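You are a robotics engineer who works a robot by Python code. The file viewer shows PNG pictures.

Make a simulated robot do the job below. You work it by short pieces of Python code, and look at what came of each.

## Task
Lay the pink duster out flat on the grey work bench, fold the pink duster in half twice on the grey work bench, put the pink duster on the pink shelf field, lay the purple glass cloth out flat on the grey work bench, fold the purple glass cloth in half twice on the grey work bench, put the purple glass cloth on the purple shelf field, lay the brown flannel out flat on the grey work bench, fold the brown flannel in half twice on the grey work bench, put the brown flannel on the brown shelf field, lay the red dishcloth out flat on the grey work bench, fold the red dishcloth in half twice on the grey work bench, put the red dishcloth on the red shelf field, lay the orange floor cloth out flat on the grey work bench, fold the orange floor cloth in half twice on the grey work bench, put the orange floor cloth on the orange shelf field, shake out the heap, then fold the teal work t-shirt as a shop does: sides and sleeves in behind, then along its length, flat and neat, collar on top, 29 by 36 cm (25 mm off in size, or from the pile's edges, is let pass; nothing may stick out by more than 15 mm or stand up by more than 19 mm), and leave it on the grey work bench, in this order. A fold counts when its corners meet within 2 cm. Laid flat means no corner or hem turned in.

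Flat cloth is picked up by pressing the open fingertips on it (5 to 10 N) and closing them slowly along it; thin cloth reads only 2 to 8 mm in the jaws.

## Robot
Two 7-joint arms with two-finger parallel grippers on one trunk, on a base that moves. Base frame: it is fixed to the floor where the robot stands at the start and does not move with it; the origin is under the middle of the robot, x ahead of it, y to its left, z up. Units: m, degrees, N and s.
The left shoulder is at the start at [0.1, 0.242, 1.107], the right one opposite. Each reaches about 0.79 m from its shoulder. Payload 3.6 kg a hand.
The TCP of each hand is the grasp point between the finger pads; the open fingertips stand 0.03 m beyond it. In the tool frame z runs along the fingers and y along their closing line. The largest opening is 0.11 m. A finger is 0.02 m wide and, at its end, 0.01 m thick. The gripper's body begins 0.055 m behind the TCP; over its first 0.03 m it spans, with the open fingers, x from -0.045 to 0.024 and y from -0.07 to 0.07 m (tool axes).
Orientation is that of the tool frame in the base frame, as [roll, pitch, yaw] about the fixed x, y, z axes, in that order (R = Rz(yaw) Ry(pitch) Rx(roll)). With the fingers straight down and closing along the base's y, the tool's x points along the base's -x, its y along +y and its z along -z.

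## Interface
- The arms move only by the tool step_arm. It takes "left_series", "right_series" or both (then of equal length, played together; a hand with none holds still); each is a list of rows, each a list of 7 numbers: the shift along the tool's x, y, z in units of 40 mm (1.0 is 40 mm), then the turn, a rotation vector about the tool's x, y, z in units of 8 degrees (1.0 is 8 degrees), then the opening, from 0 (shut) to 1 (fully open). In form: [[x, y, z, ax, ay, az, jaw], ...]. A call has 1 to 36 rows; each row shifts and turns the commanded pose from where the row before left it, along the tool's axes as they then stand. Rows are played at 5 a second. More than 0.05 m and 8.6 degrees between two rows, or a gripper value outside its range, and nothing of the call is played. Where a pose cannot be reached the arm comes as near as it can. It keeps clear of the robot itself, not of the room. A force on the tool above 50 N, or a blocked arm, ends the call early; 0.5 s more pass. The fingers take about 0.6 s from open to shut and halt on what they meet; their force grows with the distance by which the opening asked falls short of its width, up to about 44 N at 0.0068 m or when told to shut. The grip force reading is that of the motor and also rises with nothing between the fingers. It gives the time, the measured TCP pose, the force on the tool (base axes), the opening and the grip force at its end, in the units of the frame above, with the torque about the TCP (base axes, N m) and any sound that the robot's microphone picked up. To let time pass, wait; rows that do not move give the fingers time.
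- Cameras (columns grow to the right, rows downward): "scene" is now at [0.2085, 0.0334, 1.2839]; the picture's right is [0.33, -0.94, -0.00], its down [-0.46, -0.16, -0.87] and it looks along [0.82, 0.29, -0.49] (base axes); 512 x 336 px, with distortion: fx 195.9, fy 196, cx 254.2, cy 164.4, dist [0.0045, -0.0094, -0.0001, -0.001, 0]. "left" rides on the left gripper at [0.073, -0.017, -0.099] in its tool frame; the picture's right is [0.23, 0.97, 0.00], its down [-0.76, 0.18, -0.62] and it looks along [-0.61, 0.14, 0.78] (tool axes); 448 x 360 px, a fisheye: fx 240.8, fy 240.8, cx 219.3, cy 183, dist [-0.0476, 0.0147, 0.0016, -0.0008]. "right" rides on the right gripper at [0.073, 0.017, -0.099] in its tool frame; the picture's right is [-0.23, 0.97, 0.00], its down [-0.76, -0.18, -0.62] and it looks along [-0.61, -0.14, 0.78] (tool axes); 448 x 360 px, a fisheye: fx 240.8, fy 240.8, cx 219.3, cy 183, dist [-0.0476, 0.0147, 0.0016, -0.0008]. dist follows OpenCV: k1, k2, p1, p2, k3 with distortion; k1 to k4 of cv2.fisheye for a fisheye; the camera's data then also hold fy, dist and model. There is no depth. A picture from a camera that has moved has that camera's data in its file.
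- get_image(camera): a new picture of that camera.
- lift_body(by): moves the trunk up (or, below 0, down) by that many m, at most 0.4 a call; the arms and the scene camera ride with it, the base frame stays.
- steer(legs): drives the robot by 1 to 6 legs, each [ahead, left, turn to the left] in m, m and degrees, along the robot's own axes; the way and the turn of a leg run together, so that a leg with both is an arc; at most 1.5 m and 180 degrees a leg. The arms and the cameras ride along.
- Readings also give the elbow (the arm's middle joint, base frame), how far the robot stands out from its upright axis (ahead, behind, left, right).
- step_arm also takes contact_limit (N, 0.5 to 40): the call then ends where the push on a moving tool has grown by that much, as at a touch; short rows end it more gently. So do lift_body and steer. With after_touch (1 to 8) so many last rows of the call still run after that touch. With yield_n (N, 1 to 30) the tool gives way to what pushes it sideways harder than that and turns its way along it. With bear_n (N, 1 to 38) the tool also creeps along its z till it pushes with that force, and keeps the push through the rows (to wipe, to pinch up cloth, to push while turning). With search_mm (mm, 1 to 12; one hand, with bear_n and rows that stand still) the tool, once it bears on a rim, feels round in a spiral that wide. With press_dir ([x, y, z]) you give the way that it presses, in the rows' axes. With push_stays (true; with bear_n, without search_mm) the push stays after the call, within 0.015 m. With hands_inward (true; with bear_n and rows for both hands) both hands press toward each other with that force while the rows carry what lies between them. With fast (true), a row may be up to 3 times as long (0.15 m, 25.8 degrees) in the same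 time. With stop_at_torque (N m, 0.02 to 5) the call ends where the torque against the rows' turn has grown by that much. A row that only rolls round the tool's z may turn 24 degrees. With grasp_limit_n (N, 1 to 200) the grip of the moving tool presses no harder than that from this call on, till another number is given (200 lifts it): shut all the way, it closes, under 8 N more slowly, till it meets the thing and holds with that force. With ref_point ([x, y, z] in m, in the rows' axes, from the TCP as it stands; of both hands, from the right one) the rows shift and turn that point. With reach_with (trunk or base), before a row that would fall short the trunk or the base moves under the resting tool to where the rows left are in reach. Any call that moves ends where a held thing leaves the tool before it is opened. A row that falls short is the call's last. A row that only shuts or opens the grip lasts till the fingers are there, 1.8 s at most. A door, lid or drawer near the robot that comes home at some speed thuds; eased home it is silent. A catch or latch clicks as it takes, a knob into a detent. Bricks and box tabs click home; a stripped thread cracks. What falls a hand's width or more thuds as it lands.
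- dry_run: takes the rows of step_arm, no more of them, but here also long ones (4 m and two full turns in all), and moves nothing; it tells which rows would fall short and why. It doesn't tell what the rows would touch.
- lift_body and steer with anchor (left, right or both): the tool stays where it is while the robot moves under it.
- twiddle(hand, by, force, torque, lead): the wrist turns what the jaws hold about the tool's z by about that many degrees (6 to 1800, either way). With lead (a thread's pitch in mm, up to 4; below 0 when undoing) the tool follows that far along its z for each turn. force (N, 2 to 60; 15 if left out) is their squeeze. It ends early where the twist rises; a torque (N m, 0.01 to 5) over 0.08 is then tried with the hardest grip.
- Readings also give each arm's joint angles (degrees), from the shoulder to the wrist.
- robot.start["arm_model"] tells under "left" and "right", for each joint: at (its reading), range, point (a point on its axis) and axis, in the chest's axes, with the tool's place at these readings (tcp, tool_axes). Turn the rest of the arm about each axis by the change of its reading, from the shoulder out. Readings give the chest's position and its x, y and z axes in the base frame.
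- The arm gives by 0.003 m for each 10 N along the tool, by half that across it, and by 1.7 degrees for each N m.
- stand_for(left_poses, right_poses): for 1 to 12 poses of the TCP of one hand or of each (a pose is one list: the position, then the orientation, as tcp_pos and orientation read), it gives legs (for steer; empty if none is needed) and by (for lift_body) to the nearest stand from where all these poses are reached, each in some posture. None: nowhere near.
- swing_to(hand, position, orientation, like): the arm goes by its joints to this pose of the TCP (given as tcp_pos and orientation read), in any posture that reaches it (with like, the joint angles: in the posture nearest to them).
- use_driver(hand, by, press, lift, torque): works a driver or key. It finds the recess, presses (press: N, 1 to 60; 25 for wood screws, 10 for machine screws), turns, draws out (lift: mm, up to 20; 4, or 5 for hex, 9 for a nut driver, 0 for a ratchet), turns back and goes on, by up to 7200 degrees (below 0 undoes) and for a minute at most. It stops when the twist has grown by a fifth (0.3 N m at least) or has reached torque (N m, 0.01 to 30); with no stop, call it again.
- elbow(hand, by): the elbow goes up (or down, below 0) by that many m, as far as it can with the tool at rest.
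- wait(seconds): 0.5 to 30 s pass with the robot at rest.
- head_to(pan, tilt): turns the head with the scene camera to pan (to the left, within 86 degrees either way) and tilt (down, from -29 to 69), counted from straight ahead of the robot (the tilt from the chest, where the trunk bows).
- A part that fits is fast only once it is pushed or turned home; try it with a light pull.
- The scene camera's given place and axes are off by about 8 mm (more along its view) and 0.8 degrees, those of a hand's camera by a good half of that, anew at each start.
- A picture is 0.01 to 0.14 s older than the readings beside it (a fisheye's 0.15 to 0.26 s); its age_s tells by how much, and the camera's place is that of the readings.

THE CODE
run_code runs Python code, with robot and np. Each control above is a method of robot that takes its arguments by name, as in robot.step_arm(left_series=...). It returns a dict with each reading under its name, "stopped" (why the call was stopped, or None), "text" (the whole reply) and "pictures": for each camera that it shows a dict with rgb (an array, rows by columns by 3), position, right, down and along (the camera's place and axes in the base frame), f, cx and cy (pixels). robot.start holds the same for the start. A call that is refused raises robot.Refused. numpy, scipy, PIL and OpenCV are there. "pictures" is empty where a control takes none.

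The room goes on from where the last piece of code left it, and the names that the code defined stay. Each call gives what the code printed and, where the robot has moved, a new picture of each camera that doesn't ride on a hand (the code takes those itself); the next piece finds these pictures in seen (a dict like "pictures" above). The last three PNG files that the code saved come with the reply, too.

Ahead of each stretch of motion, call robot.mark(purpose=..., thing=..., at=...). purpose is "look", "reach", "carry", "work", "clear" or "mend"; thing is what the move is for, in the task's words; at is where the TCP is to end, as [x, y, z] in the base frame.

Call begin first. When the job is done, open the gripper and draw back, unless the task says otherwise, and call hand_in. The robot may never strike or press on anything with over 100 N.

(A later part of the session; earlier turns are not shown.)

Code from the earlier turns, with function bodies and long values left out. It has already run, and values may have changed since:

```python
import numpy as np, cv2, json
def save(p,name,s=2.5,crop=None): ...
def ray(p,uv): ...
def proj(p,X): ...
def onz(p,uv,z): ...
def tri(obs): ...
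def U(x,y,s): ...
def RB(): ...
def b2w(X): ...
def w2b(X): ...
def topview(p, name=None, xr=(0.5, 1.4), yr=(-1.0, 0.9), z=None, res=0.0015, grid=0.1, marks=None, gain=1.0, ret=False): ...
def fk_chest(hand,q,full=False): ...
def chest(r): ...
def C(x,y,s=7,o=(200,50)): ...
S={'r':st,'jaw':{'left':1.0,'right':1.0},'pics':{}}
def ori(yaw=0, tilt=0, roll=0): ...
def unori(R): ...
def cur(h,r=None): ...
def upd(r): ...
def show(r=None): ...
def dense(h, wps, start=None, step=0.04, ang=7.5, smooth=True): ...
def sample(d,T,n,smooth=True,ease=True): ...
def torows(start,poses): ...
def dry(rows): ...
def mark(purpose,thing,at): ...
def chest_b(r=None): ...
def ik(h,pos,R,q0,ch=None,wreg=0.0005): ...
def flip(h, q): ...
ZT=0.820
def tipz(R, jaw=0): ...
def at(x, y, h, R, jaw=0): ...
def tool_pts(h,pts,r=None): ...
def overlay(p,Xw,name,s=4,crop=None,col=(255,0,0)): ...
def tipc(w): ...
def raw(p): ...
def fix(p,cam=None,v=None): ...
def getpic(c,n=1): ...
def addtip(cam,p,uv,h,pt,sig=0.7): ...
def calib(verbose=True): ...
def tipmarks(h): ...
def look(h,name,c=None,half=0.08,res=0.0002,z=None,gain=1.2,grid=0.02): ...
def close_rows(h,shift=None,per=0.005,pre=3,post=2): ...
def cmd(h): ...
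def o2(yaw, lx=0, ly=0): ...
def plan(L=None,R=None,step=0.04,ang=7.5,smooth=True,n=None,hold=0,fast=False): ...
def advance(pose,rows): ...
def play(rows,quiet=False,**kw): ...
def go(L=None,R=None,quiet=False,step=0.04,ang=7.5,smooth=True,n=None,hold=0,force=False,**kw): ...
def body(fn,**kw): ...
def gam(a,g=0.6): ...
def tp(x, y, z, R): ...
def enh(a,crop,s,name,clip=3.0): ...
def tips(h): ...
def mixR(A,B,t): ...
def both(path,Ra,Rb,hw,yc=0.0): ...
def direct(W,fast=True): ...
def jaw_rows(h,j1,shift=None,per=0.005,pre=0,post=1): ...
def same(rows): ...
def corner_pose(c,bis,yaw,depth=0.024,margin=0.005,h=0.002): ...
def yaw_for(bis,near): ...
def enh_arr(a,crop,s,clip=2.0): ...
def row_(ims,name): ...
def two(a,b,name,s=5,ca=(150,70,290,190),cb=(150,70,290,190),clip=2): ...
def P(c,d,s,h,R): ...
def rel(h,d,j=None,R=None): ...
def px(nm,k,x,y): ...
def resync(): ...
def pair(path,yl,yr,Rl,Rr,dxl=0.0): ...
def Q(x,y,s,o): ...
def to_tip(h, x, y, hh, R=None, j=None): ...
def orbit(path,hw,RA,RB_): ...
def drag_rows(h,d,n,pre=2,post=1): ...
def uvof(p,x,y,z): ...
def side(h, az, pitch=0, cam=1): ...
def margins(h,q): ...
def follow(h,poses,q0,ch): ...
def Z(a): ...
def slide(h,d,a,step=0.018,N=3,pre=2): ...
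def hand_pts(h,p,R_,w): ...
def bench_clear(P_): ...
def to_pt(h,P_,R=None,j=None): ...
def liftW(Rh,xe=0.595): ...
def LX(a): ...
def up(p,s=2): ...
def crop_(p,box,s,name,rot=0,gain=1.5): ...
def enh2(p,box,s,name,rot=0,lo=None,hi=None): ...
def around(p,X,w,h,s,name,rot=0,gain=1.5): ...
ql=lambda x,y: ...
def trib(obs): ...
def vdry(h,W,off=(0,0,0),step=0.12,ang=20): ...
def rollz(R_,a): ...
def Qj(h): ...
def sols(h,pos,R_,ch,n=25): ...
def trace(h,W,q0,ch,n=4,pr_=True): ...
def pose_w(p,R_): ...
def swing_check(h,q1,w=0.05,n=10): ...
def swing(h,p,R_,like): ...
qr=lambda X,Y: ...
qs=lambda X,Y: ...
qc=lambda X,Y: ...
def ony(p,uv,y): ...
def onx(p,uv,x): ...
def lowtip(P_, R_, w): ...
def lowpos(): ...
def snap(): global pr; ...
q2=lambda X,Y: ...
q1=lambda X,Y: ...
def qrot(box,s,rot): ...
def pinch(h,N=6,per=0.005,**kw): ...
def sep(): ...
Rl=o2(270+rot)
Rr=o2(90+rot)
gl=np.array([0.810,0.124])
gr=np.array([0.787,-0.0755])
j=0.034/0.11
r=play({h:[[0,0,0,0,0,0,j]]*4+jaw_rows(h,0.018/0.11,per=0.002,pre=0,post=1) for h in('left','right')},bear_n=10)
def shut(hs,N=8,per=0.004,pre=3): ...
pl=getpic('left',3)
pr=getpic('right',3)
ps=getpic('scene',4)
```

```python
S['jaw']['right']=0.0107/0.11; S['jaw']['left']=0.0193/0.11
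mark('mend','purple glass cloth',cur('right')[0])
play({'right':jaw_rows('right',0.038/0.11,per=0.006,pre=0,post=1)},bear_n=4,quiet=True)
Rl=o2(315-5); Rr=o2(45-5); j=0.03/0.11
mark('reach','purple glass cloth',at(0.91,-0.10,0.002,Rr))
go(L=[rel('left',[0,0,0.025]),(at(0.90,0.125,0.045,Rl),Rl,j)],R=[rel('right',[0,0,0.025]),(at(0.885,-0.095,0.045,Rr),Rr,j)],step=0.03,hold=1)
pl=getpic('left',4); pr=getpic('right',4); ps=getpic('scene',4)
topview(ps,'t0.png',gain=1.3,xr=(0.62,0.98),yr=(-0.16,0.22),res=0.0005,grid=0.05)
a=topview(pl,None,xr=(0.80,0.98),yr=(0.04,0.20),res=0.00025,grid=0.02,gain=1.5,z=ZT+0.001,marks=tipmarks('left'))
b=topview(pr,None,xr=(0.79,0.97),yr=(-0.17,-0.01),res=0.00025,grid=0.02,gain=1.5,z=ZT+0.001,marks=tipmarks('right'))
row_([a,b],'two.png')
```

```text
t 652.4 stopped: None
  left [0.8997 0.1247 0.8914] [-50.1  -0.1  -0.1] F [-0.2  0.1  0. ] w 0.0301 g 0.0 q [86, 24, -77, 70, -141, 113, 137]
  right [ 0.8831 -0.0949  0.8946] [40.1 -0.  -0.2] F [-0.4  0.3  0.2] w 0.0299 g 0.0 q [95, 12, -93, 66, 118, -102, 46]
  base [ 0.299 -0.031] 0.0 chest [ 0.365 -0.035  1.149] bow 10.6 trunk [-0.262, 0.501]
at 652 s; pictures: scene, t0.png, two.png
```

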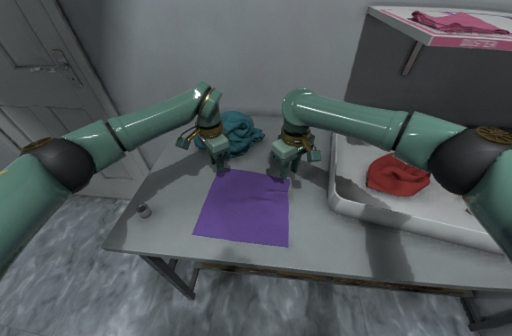

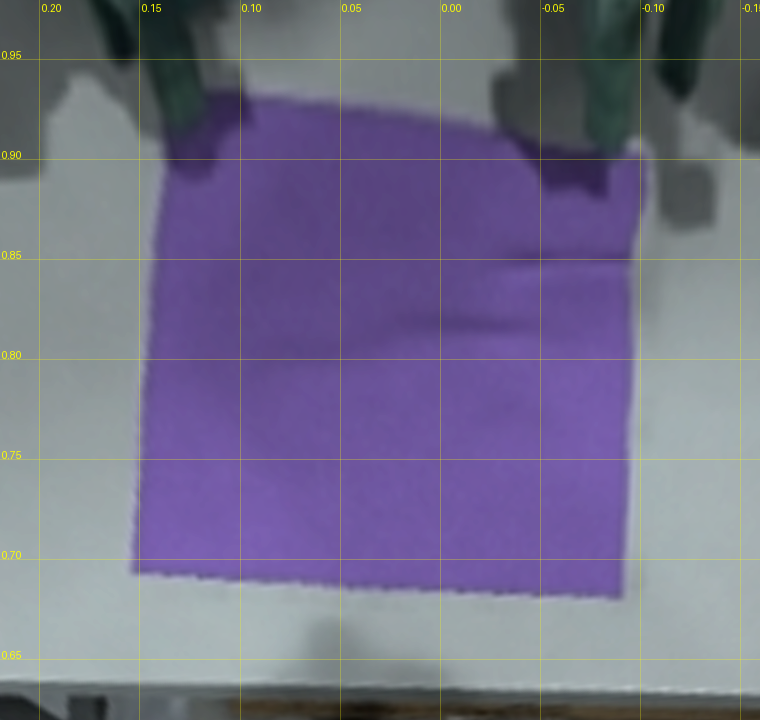

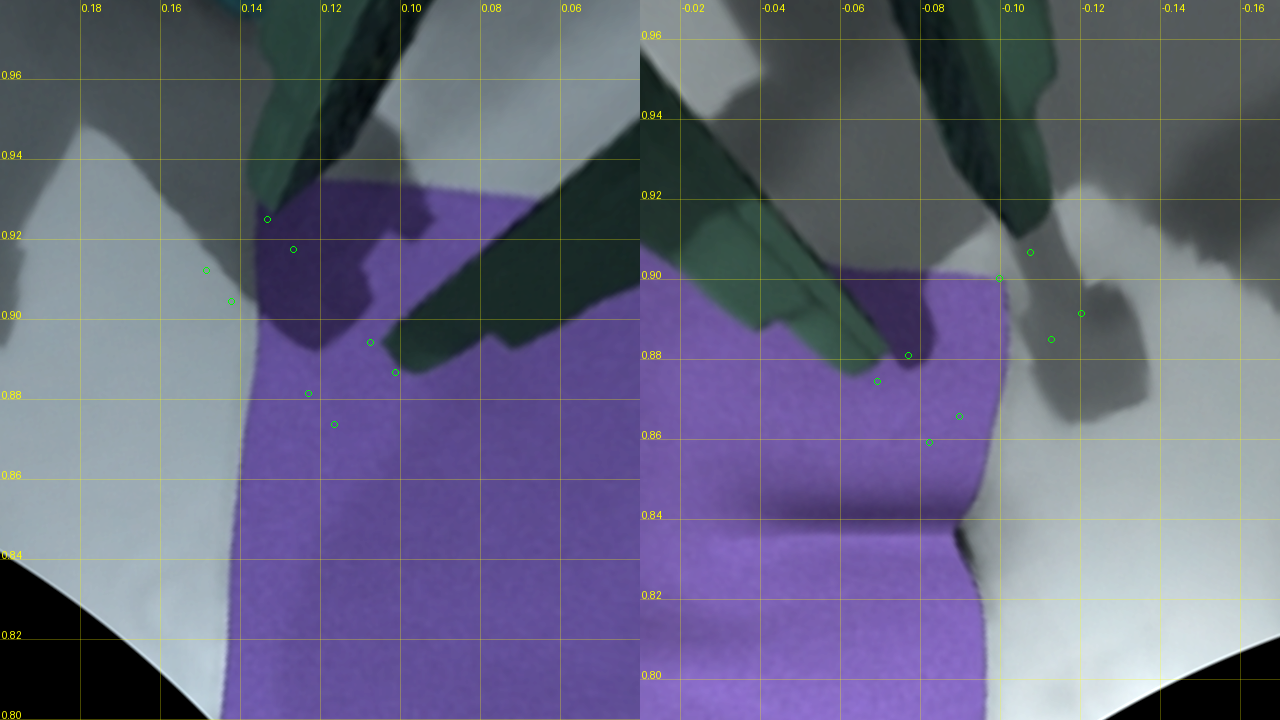

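```python
ml,Rl,jl=corner_pose((0.934,0.1345),(np.cos(np.radians(221)),np.sin(np.radians(221))),311,depth=0.025,margin=0.006)
mr,Rr,jr=corner_pose((0.9015,-0.1015),(np.cos(np.radians(134)),np.sin(np.radians(134))),44,depth=0.025,margin=0.006)
print(ml,mr)
go(L=[to_tip('left',*ml,0.02,Rl,jl),to_tip('left',*ml,0.003,Rl,jl)],R=[to_tip('right',*mr,0.02,Rr,jr),to_tip('right',*mr,0.003,Rr,jr)],step=0.025,hold=1,quiet=True)
pl0=getpic('left',2); pr0=getpic('right',2)
mark('work','purple glass cloth',at(*mr,0.001,Rr))
shut(['left','right'],N=6,per=0.005)
pl=getpic('left',2); pr=getpic('right',2)
two(pl0,pr0,'two0.png',s=4,ca=(150,70,300,190),cb=(150,70,300,190),clip=2)
two(pl,pr,'two.png',s=4,ca=(150,70,300,190),cb=(150,70,300,190),clip=2)
```

```text
[0.92683026 0.12826744] [ 0.89490075 -0.09466627]
t 660.8 stopped: None
  left [0.9275 0.1275 0.8518] [-49.2   0.3  -0.4] F [-1.1 -2.4  5.9] w 0.0001 g 33.8 q [84, 18, -76, 55, -141, 106, 133]
  right [ 0.8949 -0.0935  0.8509] [44.1 -0.  -0. ] F [0.5 1.2 5.3] w 0.0013 g 43.4 q [90, 9, -92, 58, 113, -98, 36]
  base [ 0.3   -0.031] 0.0 chest [ 0.364 -0.036  1.15 ] bow 10.6 trunk [-0.262, 0.501]
at 661 s; pictures: scene, two0.png, two.png
```

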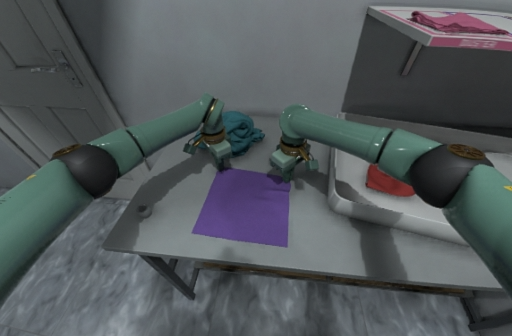

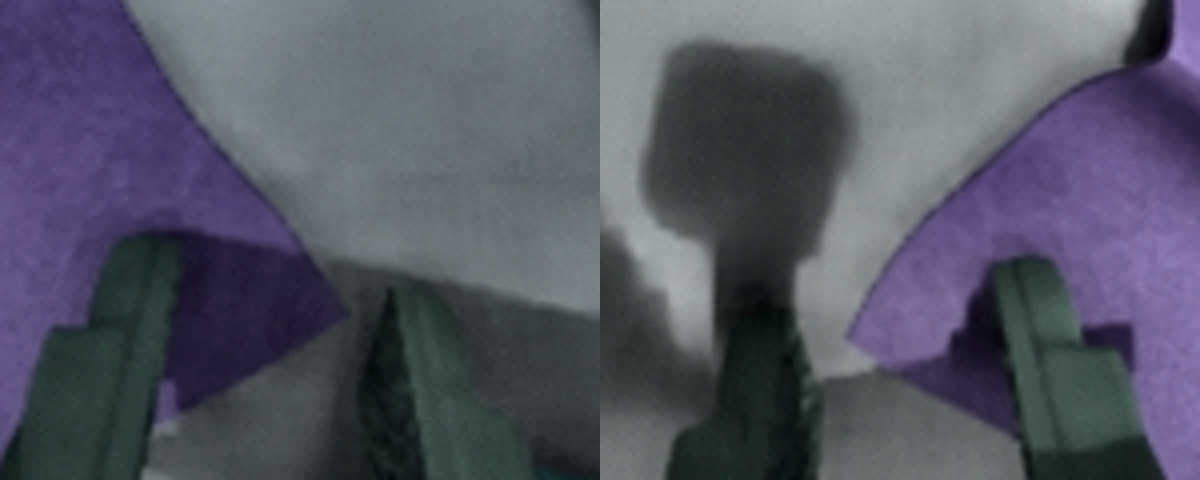

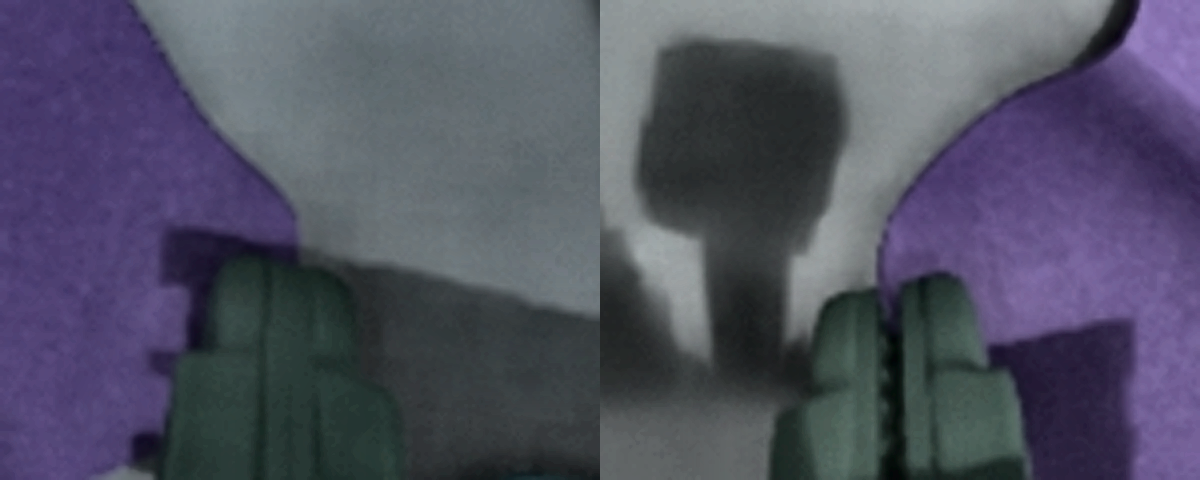

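```python
mark('mend','purple glass cloth',cur('right')[0]+np.array([0.03,-0.004,0]))
play({'left':jaw_rows('left',0.031/0.11,per=0.008,pre=0,post=0)},bear_n=3,quiet=True)
go(L=[rel('left',[0,0,0.02]),(at(0.87,0.14,0.05,o2(285)),o2(285),0.5)],R=[rel('right',[0.004,0,0.006]),rel('right',[0.032,-0.005,0.006])],step=0.02,hold=1,quiet=True)
ps=getpic('scene',3); topview(ps,'t0.png',gain=1.3,xr=(0.62,0.98),yr=(-0.16,0.22),res=0.0005,grid=0.05)
pr=getpic('right',3); topview(pr,'r.png',xr=(0.75,0.97),yr=(-0.17,-0.01),res=0.0003,grid=0.02,gain=1.5,z=ZT+0.001,marks=tipmarks('right'))
```

```text
at 665 s; pictures: scene, t0.png, r.png
```

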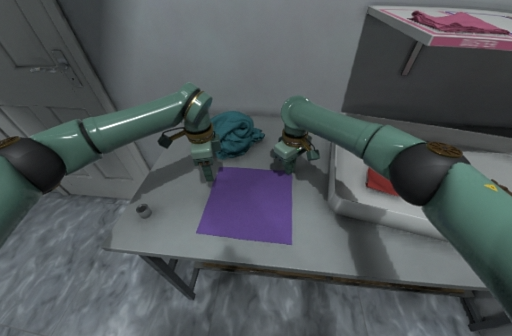

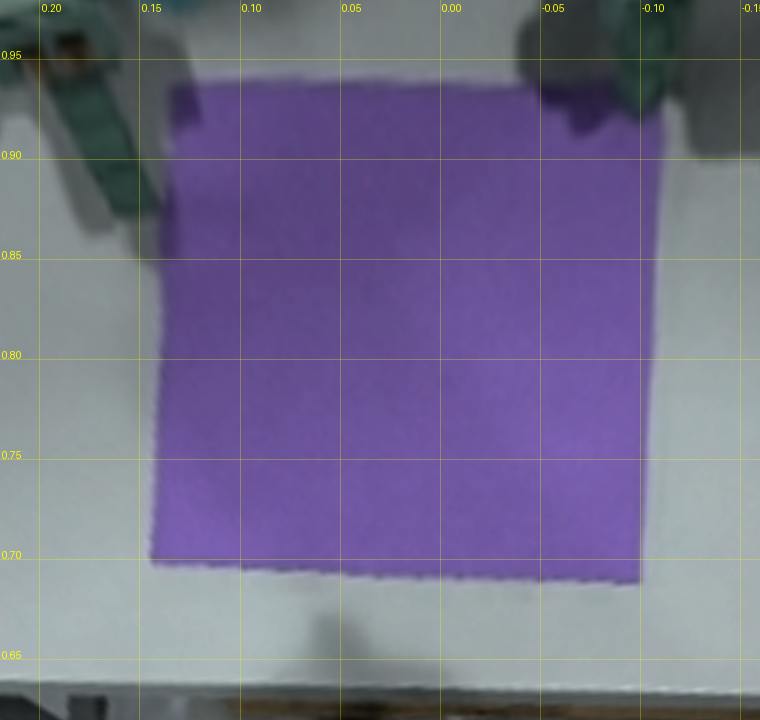

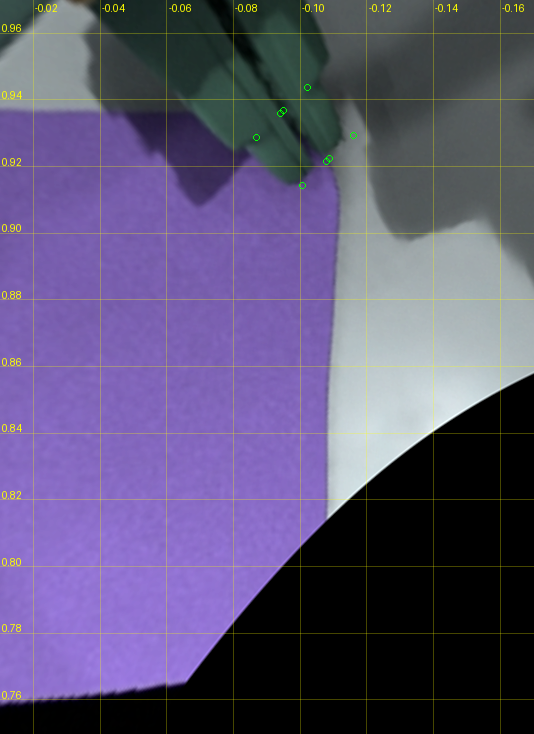

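```python
rot=-2.5; Rl=o2(270+rot); Rr=o2(90+rot); j=0.072/0.11
gl=np.array([0.821,0.137]); gr=np.array([0.811,-0.104])
mark('clear','purple glass cloth',at(0.94,-0.12,0.02,cmd('right')[1]))
go(R=[rel('right',[0,0,-0.001],0.13)],hold=1,quiet=True)
go(R=[rel('right',[0.017,-0.016,-0.001],0.13),rel('right',[0.019,-0.019,0.015],0.2)],step=0.018,quiet=True)
mark('reach','purple glass cloth',at(*gr,0.002,Rr))
go(L=[(at(0.84,0.138,0.045,o2(275)),o2(275),0.6),(at(*gl,0.035,Rl),Rl,j)],R=[(at(0.88,-0.115,0.05,o2(65)),o2(65),0.5),(at(*gr,0.035,Rr),Rr,j)],hold=1)
pl=getpic('left',4); pr=getpic('right',4); ps=getpic('scene',4)
a=topview(pl,None,xr=(0.65,0.99),yr=(0.04,0.22),res=0.0003,grid=0.02,gain=1.4,z=ZT+0.001,marks=tipmarks('left'))
b=topview(pr,None,xr=(0.65,0.99),yr=(-0.19,-0.01),res=0.0003,grid=0.02,gain=1.4,z=ZT+0.001,marks=tipmarks('right'))
row_([a,b],'two.png')
```

```text
t 668.5 stopped: None
  left [0.8205 0.1369 0.8847] [-92.4   0.1   0. ] F [-0.2 -0.6  0. ] w 0.0711 g 0.0 q [86, 36, -83, 96, -137, 109, 111]
  right [ 0.8118 -0.1057  0.8838] [87.4 -0.1 -0.1] F [0.  0.5 0.6] w 0.0725 g 0.1 q [90, 22, -89, 90, 114, -106, 15]
  base [ 0.299 -0.031] 0.0 chest [ 0.365 -0.034  1.148] bow 10.6 trunk [-0.262, 0.501]
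at 669 s; pictures: scene, two.png
```

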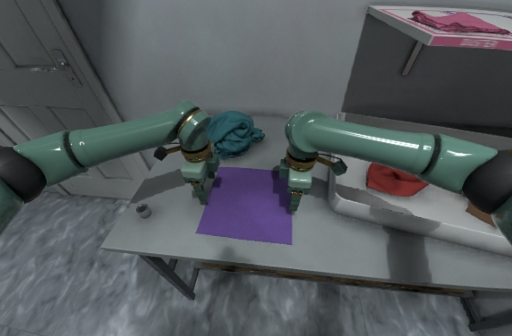

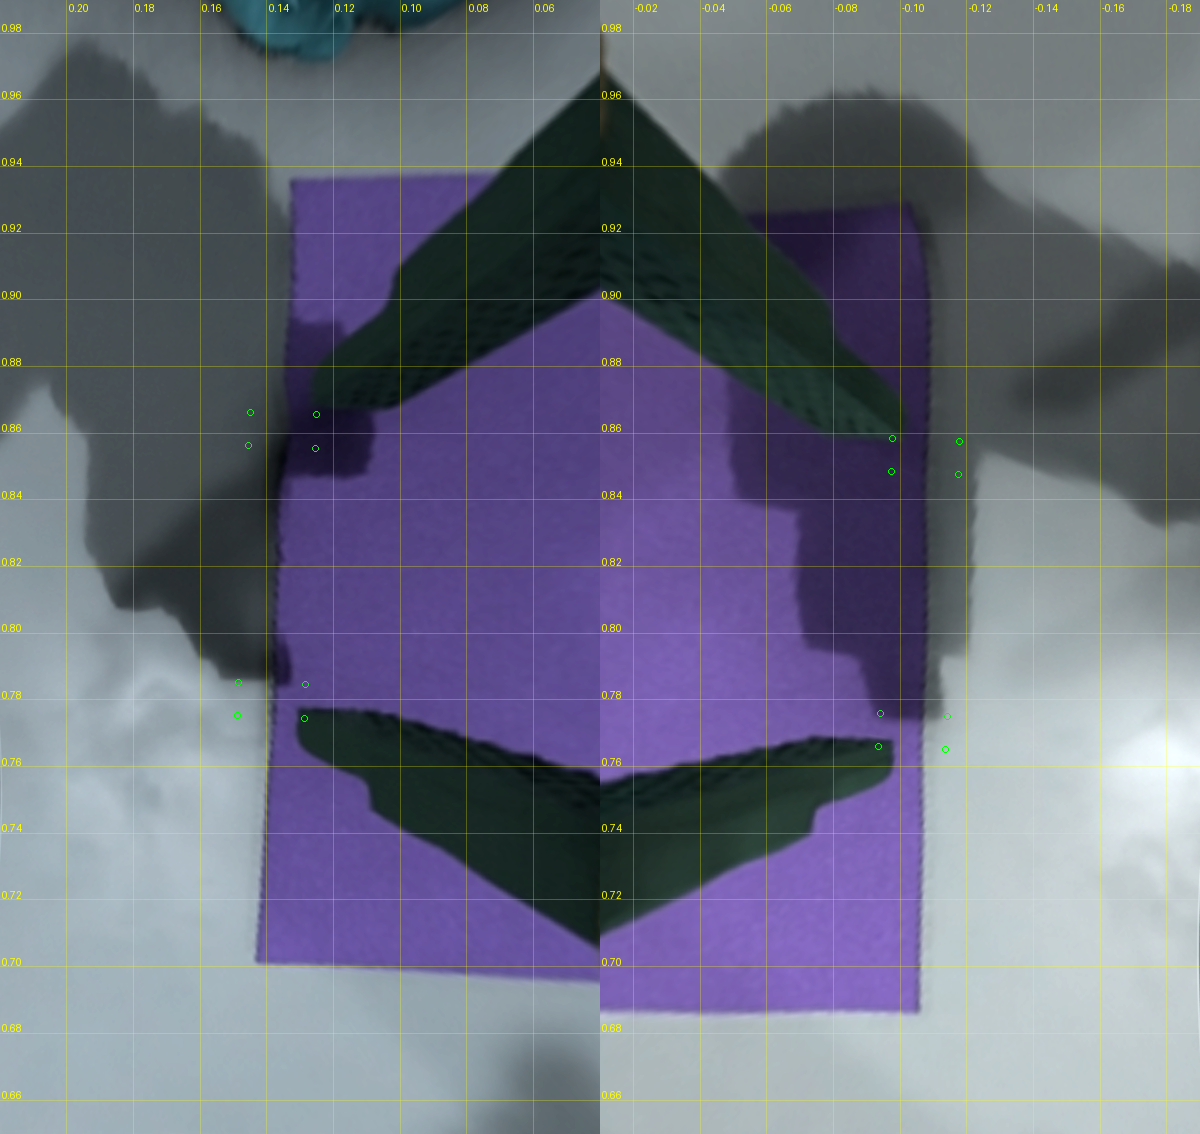

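```python
Rr=o2(89); gl=np.array([0.8185,0.133]); gr=np.array([0.8085,-0.1045]); j=0.0715/0.11
go(L=[to_tip('left',*gl,0.003,Rl,j)],R=[to_tip('right',*gr,0.003,Rr,j)],step=0.025,hold=1,quiet=True)
print(tips('left'),tips('right'))
mark('work','purple glass cloth',at(*gr,0.001,Rr))
r=play({h:[[0,0,0,0,0,0,j]]*3+jaw_rows(h,0.036/0.11,per=0.004,pre=0,post=1) for h in('left','right')},bear_n=6)
pl=getpic('left',3); pr=getpic('right',3); ps=getpic('scene',4)
two(pl,pr,'two.png',s=3.5,ca=(120,40,320,220),cb=(130,40,330,220),clip=2)
topview(ps,'t.png',gain=1.3,xr=(0.62,0.98),yr=(-0.16,0.22),res=0.0005,grid=0.05)
```

```text
[0.81569745 0.13169264 0.82300005] [ 0.80885322 -0.10582342  0.82270046]
t 674.8 stopped: None
  left [0.8165 0.1327 0.8513] [-92.6  -0.2   0.1] F [0.4 0.5 5.5] w 0.0355 g 0.0 q [83, 35, -84, 94, -138, 106, 113]
  right [ 0.8086 -0.1053  0.8524] [89.   0.1 -0.1] F [-1.  -0.1  6. ] w 0.0348 g 0.8 q [86, 21, -89, 89, 109, -103, 12]
  base [ 0.299 -0.031] 0.0 chest [ 0.364 -0.035  1.149] bow 10.6 trunk [-0.262, 0.501]
at 675 s; pictures: scene, two.png, t.png
```

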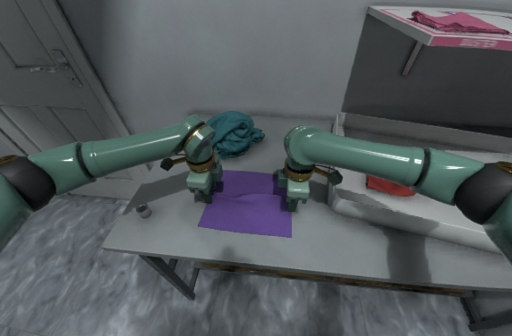

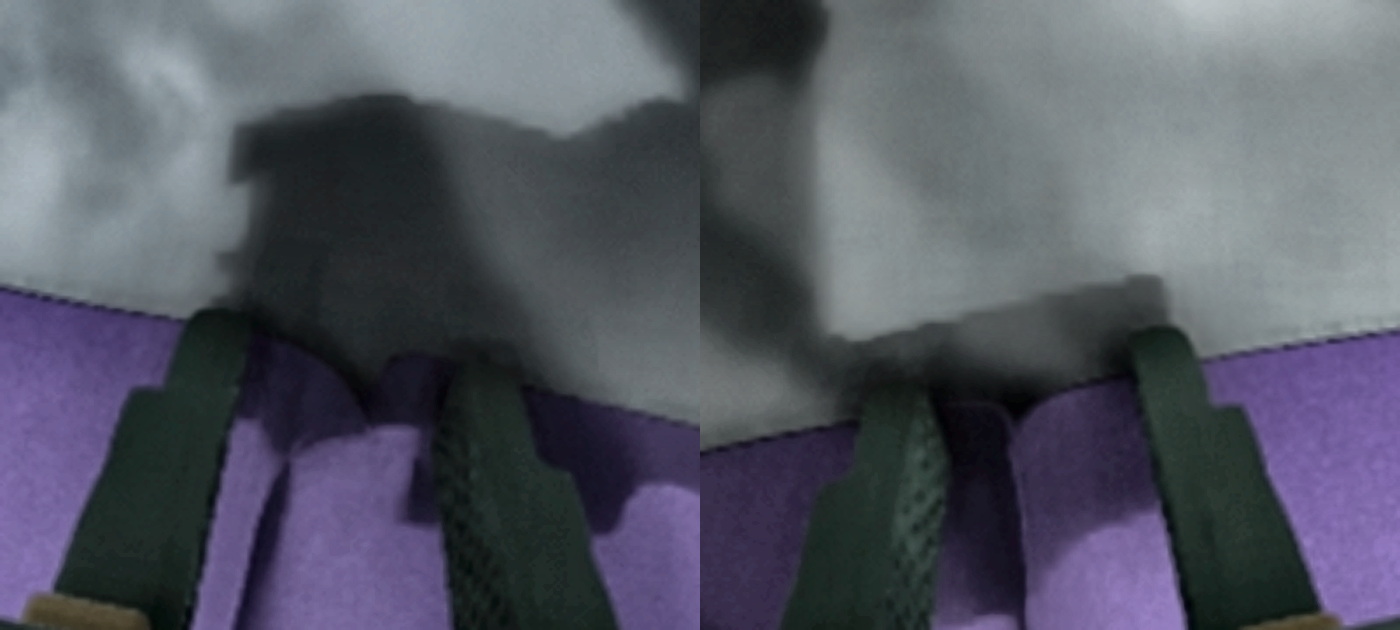

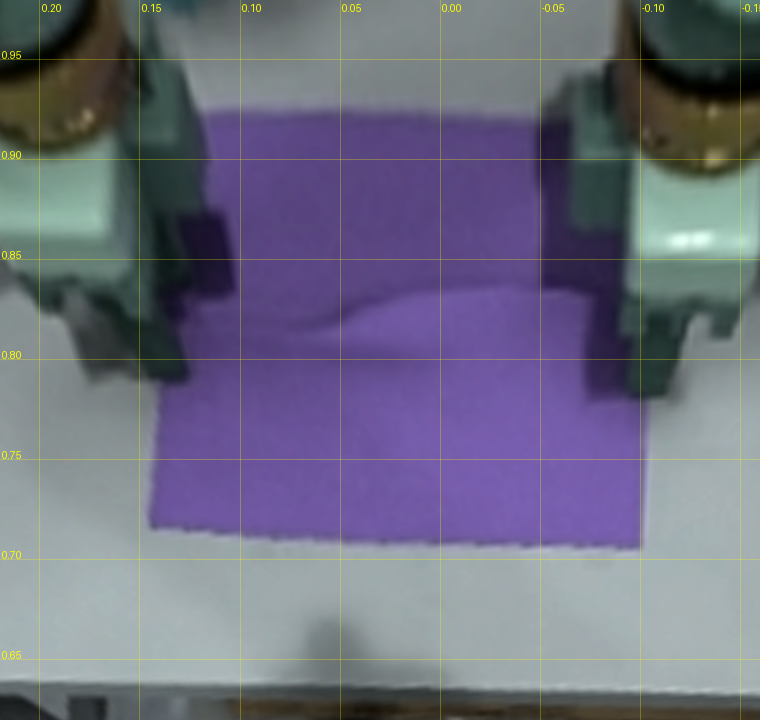

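```python
shut(['left','right'],N=6,per=0.004,pre=1)
pl=getpic('left',3); pr=getpic('right',3); ps=getpic('scene',4)
two(pl,pr,'two.png',s=3.5,ca=(120,40,320,220),cb=(130,40,330,220),clip=2)
topview(ps,'t.png',gain=1.3,xr=(0.62,0.98),yr=(-0.16,0.22),res=0.0005,grid=0.05)
```

```text
t 678.7 stopped: stopped in row 9 (right hand): the held thing left the tool; the commanded pose is now the measured one
  left [0.8167 0.1328 0.8517] [-92.3  -0.    0. ] F [-0.4  0.2  0.7] w 0.004 g 0.1 q [83, 35, -83, 94, -138, 106, 113]
  right [ 0.8089 -0.1058  0.8525] [88.5  0.2 -0.3] F [-0.9 -0.6  1.3] w 0.0034 g 1.3 q [87, 21, -90, 90, 109, -103, 12]
  base [ 0.299 -0.031] 0.0 chest [ 0.364 -0.035  1.149] bow 10.6 trunk [-0.261, 0.502]
  ! stopped in row 9 (right hand): the held thing left the tool; the commanded pose is now the measured one
t 680.6 stopped: None
  left [0.8168 0.1329 0.8519] [-92.4  -0.3   0.2] F [-0.4  0.5  5.8] w 0.0018 g 44.0 q [83, 35, -84, 94, -139, 106, 113]
  right [ 0.8088 -0.1055  0.8523] [88.5  0.3 -0.4] F [ 1.5 -0.7  4.9] w 0.0025 g 44.2 q [86, 21, -89, 90, 108, -102, 12]
  base [ 0.299 -0.031] 0.0 chest [ 0.364 -0.035  1.149] bow 10.6 trunk [-0.261, 0.502]
at 681 s; pictures: scene, two.png, t.png
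```

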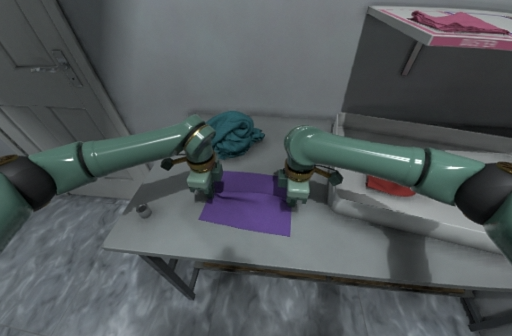

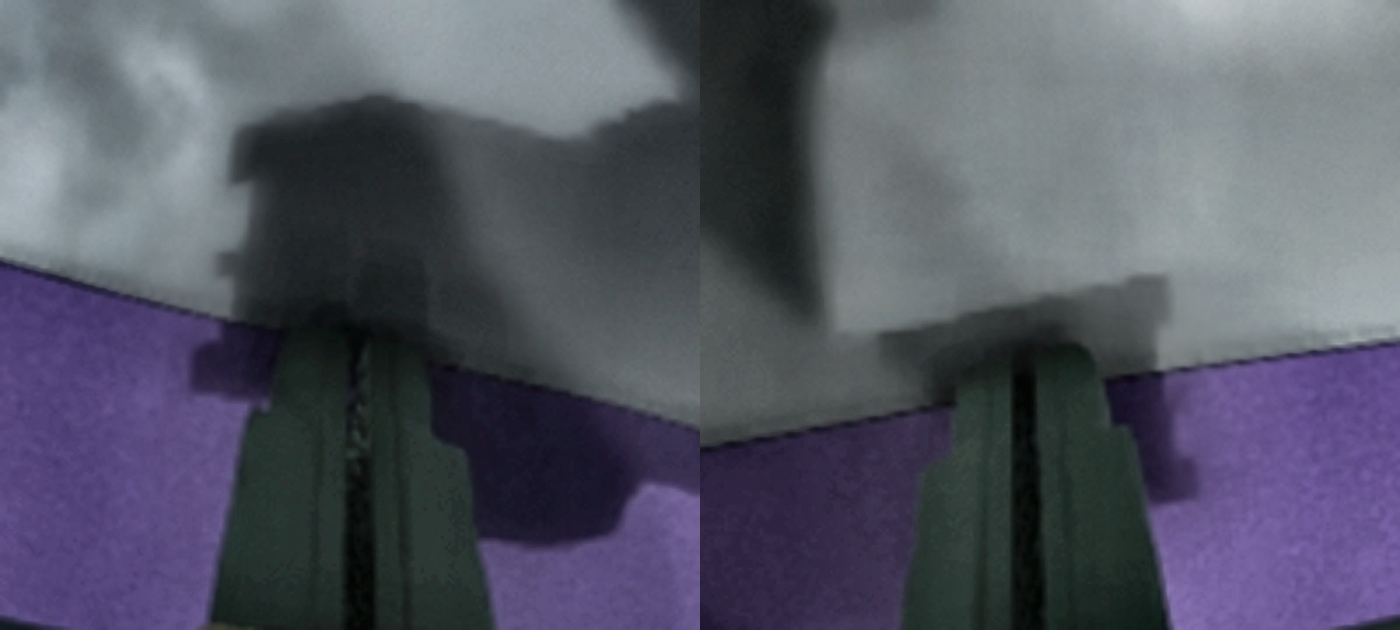

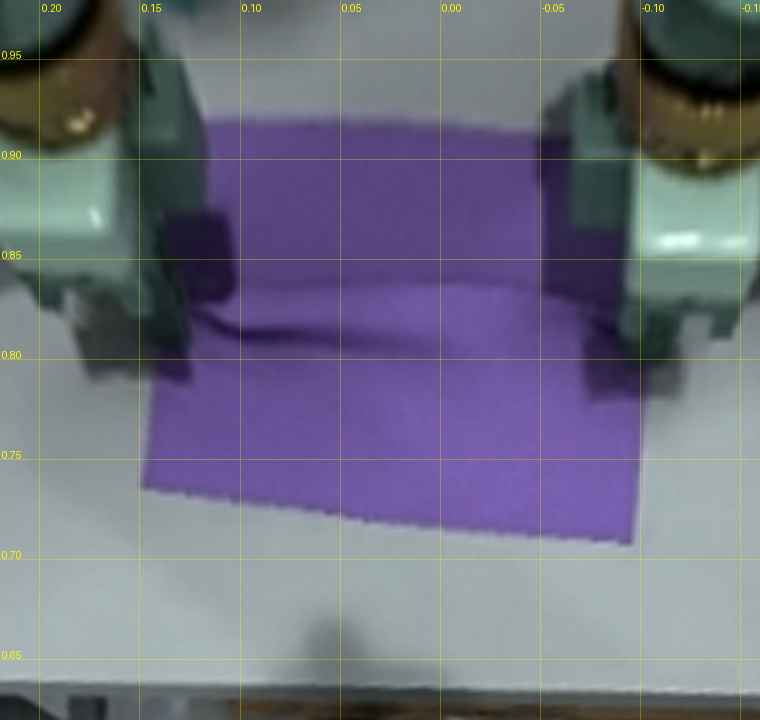

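```python
mark('mend','purple glass cloth',at(0.825,0.133,0.002,Rl))
go(L=[rel('left',[0.002,0,0.003],0.006/0.11),to_tip('left',0.826,0.133,0.006,Rl,0.022/0.11)],step=0.005,hold=2,quiet=True)
pl=getpic('left',3); ps=getpic('scene',4)
a=topview(pl,None,xr=(0.68,0.96),yr=(0.04,0.20),res=0.0003,grid=0.02,gain=1.4,z=ZT+0.001,marks=tipmarks('left'))
row_([a,crop_(pl,(150,60,300,220),5,None,0,1.8)],'two.png'); print(tips('left'))
```

```text
[0.82690424 0.13256779 0.82470091]
at 682 s; pictures: scene, two.png
```

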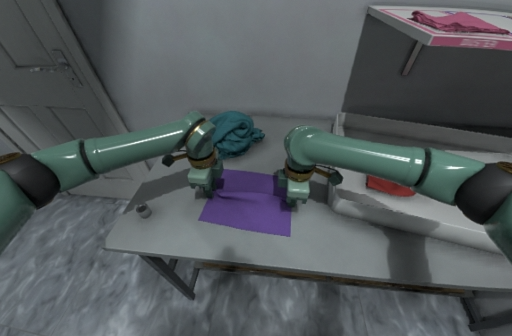

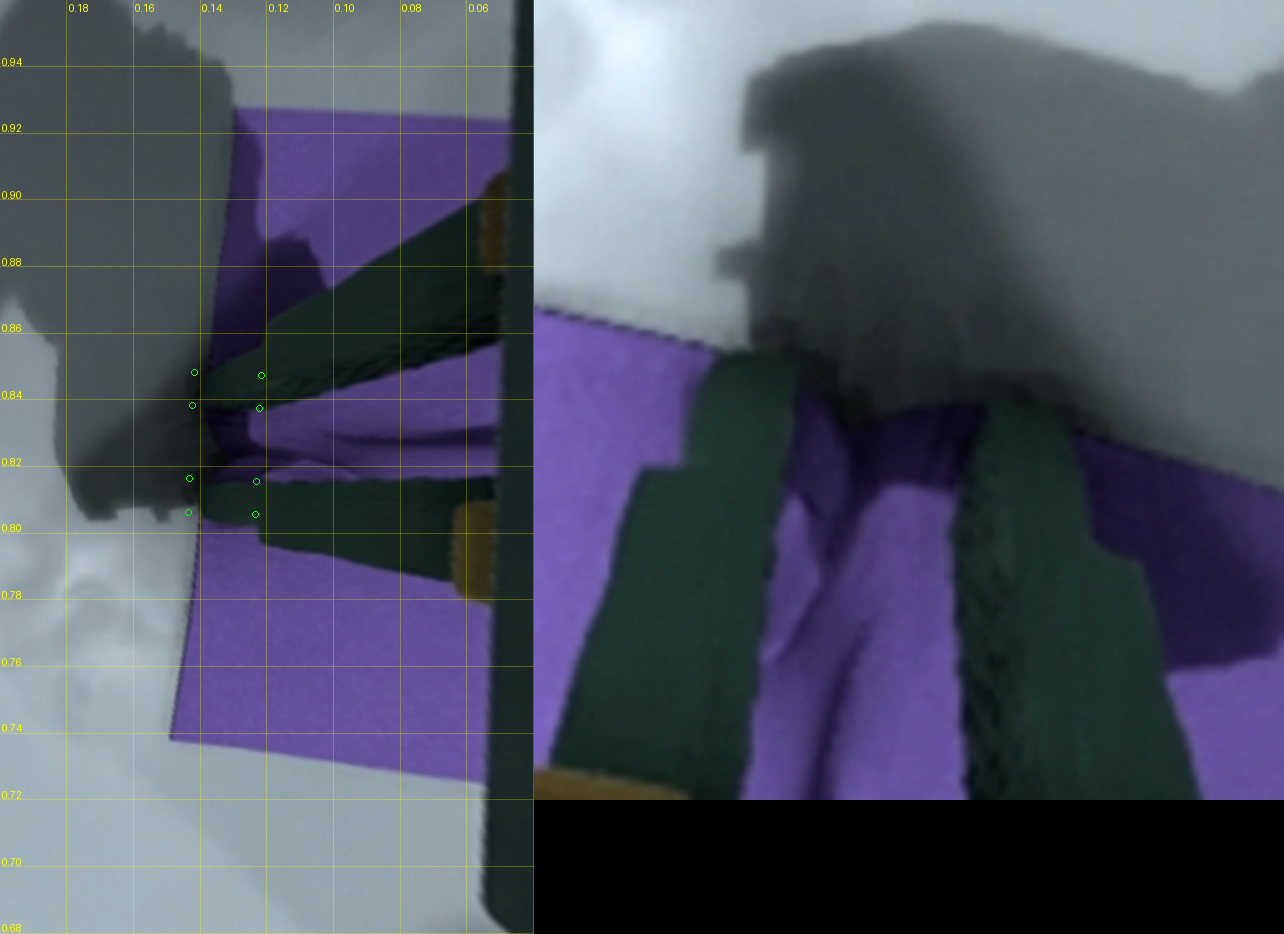

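```python
go(L=[to_tip('left',0.833,0.1335,0.006,Rl,0.024/0.11),to_tip('left',0.833,0.1335,0.002,Rl,0.024/0.11)],step=0.006,hold=1,quiet=True)
shut(['left'],N=6,per=0.004,pre=4)
pl=getpic('left',3); pr=getpic('right',3); ps=getpic('scene',4)
a=topview(pl,None,xr=(0.68,0.96),yr=(0.04,0.20),res=0.0003,grid=0.02,gain=1.4,z=ZT+0.001,marks=tipmarks('left'))
b=topview(pr,None,xr=(0.68,0.96),yr=(-0.17,-0.01),res=0.0003,grid=0.02,gain=1.4,z=ZT+0.001,marks=tipmarks('right'))
row_([a,b],'two.png'); print(tips('left'),tips('right'))
```

```text
t 686.5 stopped: None
  left [0.8313 0.1309 0.8514] [-92.5   0.5  -0.1] F [-1.1 -1.7  6.4] w 0.0023 g 44.2 q [83, 34, -83, 90, -137, 105, 110]
  right [ 0.8088 -0.1055  0.8523] [88.5  0.5 -0.3] F [1.3 0.5 4.6] w 0.0025 g 44.5 q [86, 21, -89, 90, 108, -102, 12]
  base [ 0.299 -0.031] 0.0 chest [ 0.364 -0.035  1.149] bow 10.6 trunk [-0.262, 0.502]
[0.83123613 0.13068362 0.82140119] [ 0.80892015 -0.10528016  0.82230155]
at 687 s; pictures: scene, two.png
```

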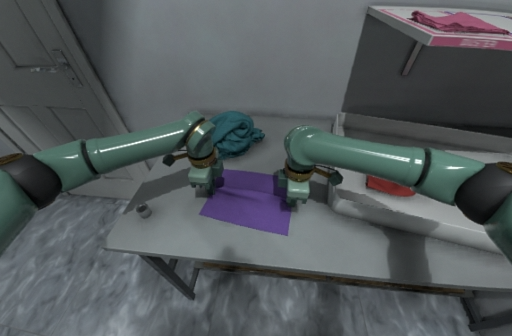

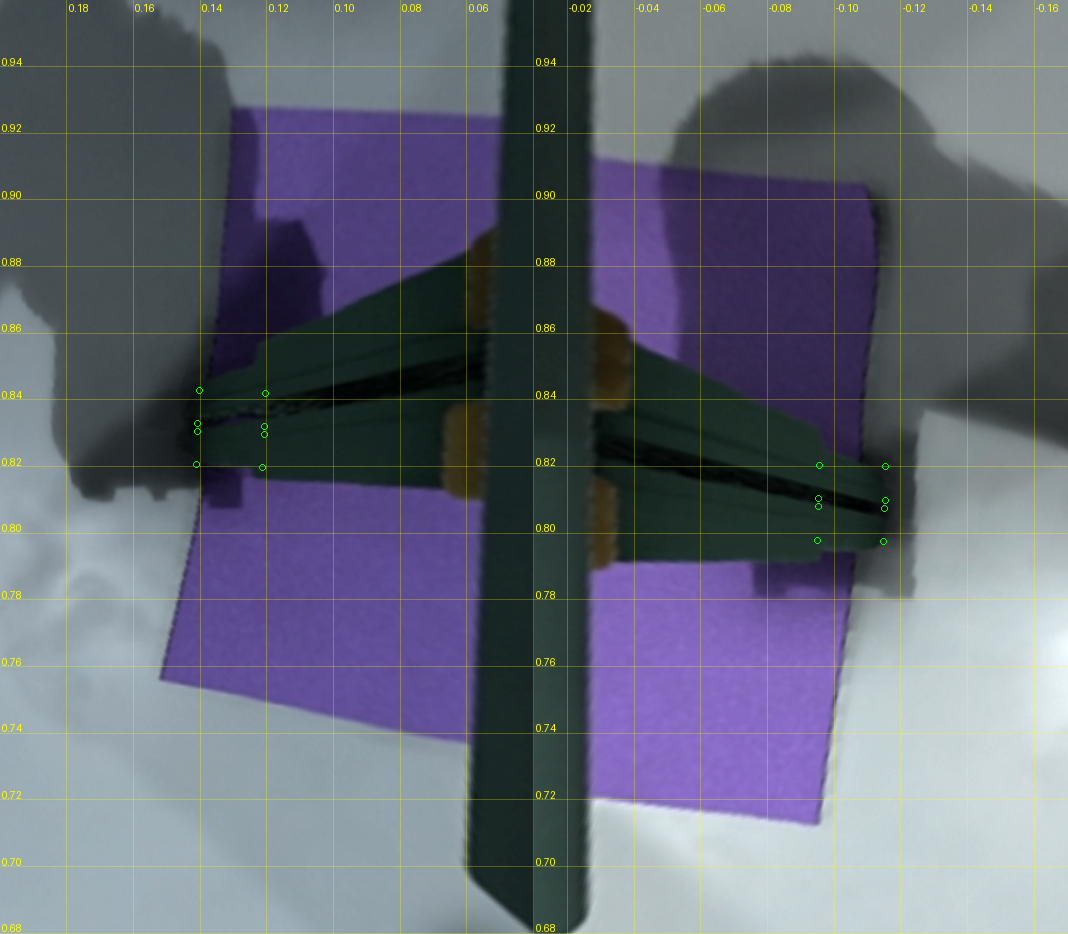

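```python
go(L=[rel('left',[0.002,0,0.003],0.008/0.11),to_tip('left',0.840,0.134,0.006,Rl,0.042/0.11)],step=0.006,hold=2,quiet=True)
pl=getpic('left',3)
a=topview(pl,None,xr=(0.68,0.96),yr=(0.04,0.20),res=0.0003,grid=0.02,gain=1.4,z=ZT+0.001,marks=tipmarks('left'))
row_([a,crop_(pl,(150,60,300,220),5,None,0,1.8)],'two.png'); print(tips('left'))
```

```text
[0.84027692 0.1358136  0.82390082]
at 687 s; pictures: scene, two.png
```

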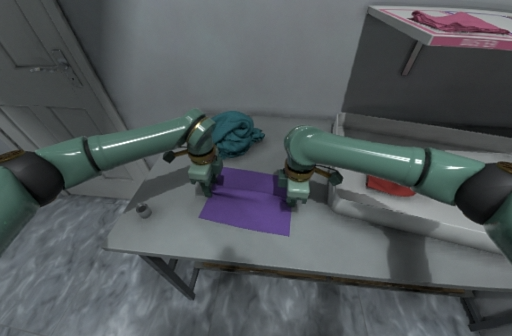

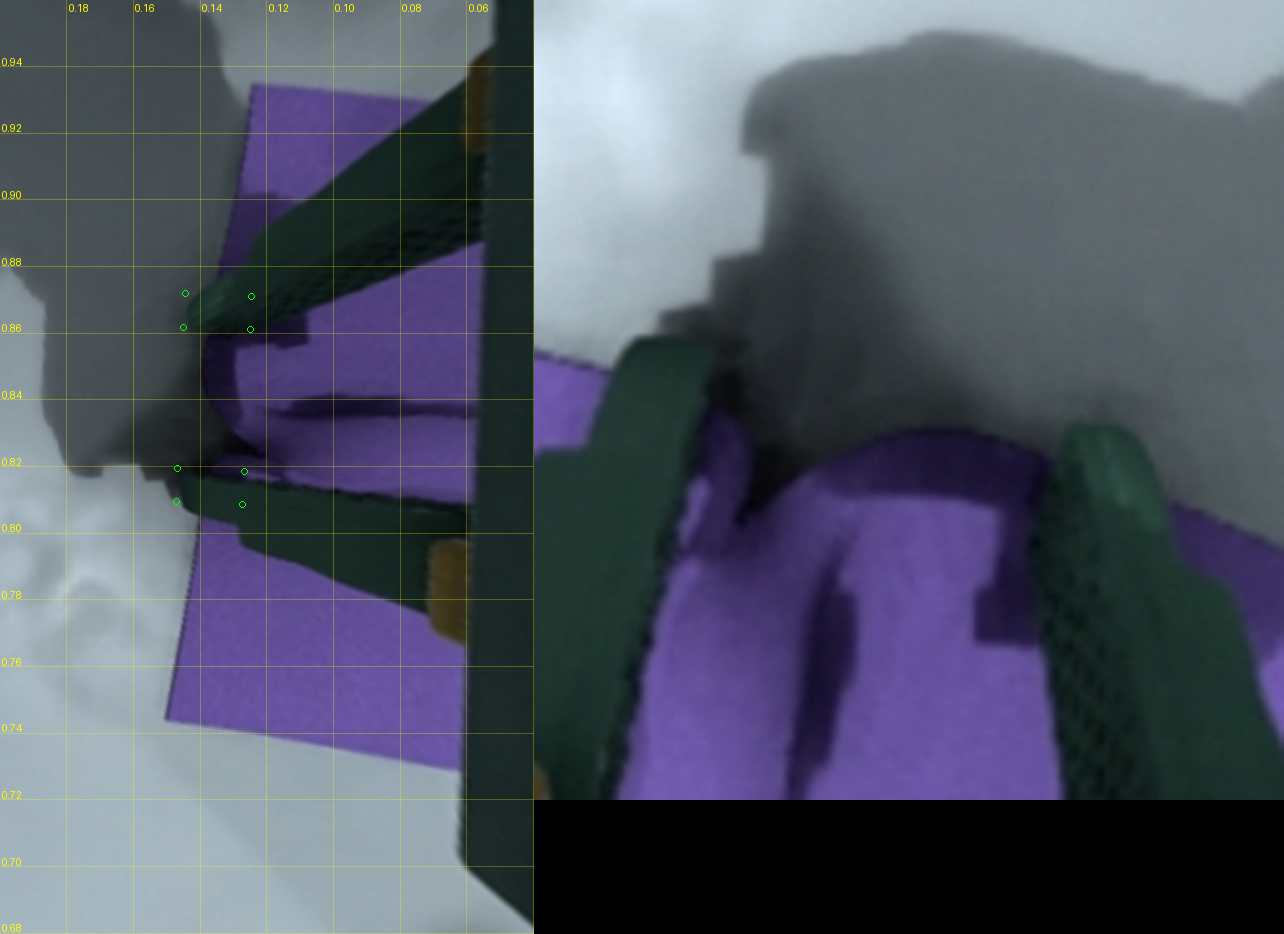

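```python
go(L=[to_tip('left',0.8395,0.133,0.006,o2(264),0.061/0.11),to_tip('left',0.8395,0.133,0.002,o2(264),0.061/0.11)],step=0.008,hold=1,quiet=True)
play({'left':jaw_rows('left',0.102/0.11,per=0.006,pre=4,post=1)},bear_n=6)
go(L=[rel('left',[0,0,0.005]),to_tip('left',0.8395,0.133,0.008,o2(264),0.068/0.11)],step=0.008,hold=1,quiet=True)
pl=getpic('left',3)
a=topview(pl,None,xr=(0.70,0.98),yr=(0.04,0.20),res=0.0003,grid=0.02,gain=1.4,z=ZT+0.001,marks=tipmarks('left'))
row_([a,crop_(pl,(130,60,300,220),5,None,0,1.8)],'two.png'); print(tips('left'))
```

```text
t 691.6 stopped: None
  left [0.8397 0.1325 0.852 ] [-96.4  -0.3  -0.1] F [-0.6  1.4  7.9] w 0.1016 g 0.1 q [84, 33, -84, 88, -137, 104, 106]
  right [ 0.8088 -0.1055  0.8523] [88.6  0.4 -0.4] F [0.9 0.4 4.5] w 0.0025 g 44.4 q [86, 21, -89, 90, 108, -102, 12]
  base [ 0.3   -0.031] 0.0 chest [ 0.364 -0.035  1.149] bow 10.6 trunk [-0.262, 0.502]
[0.84086123 0.13554289 0.8242    ]
at 693 s; pictures: scene, two.png
```

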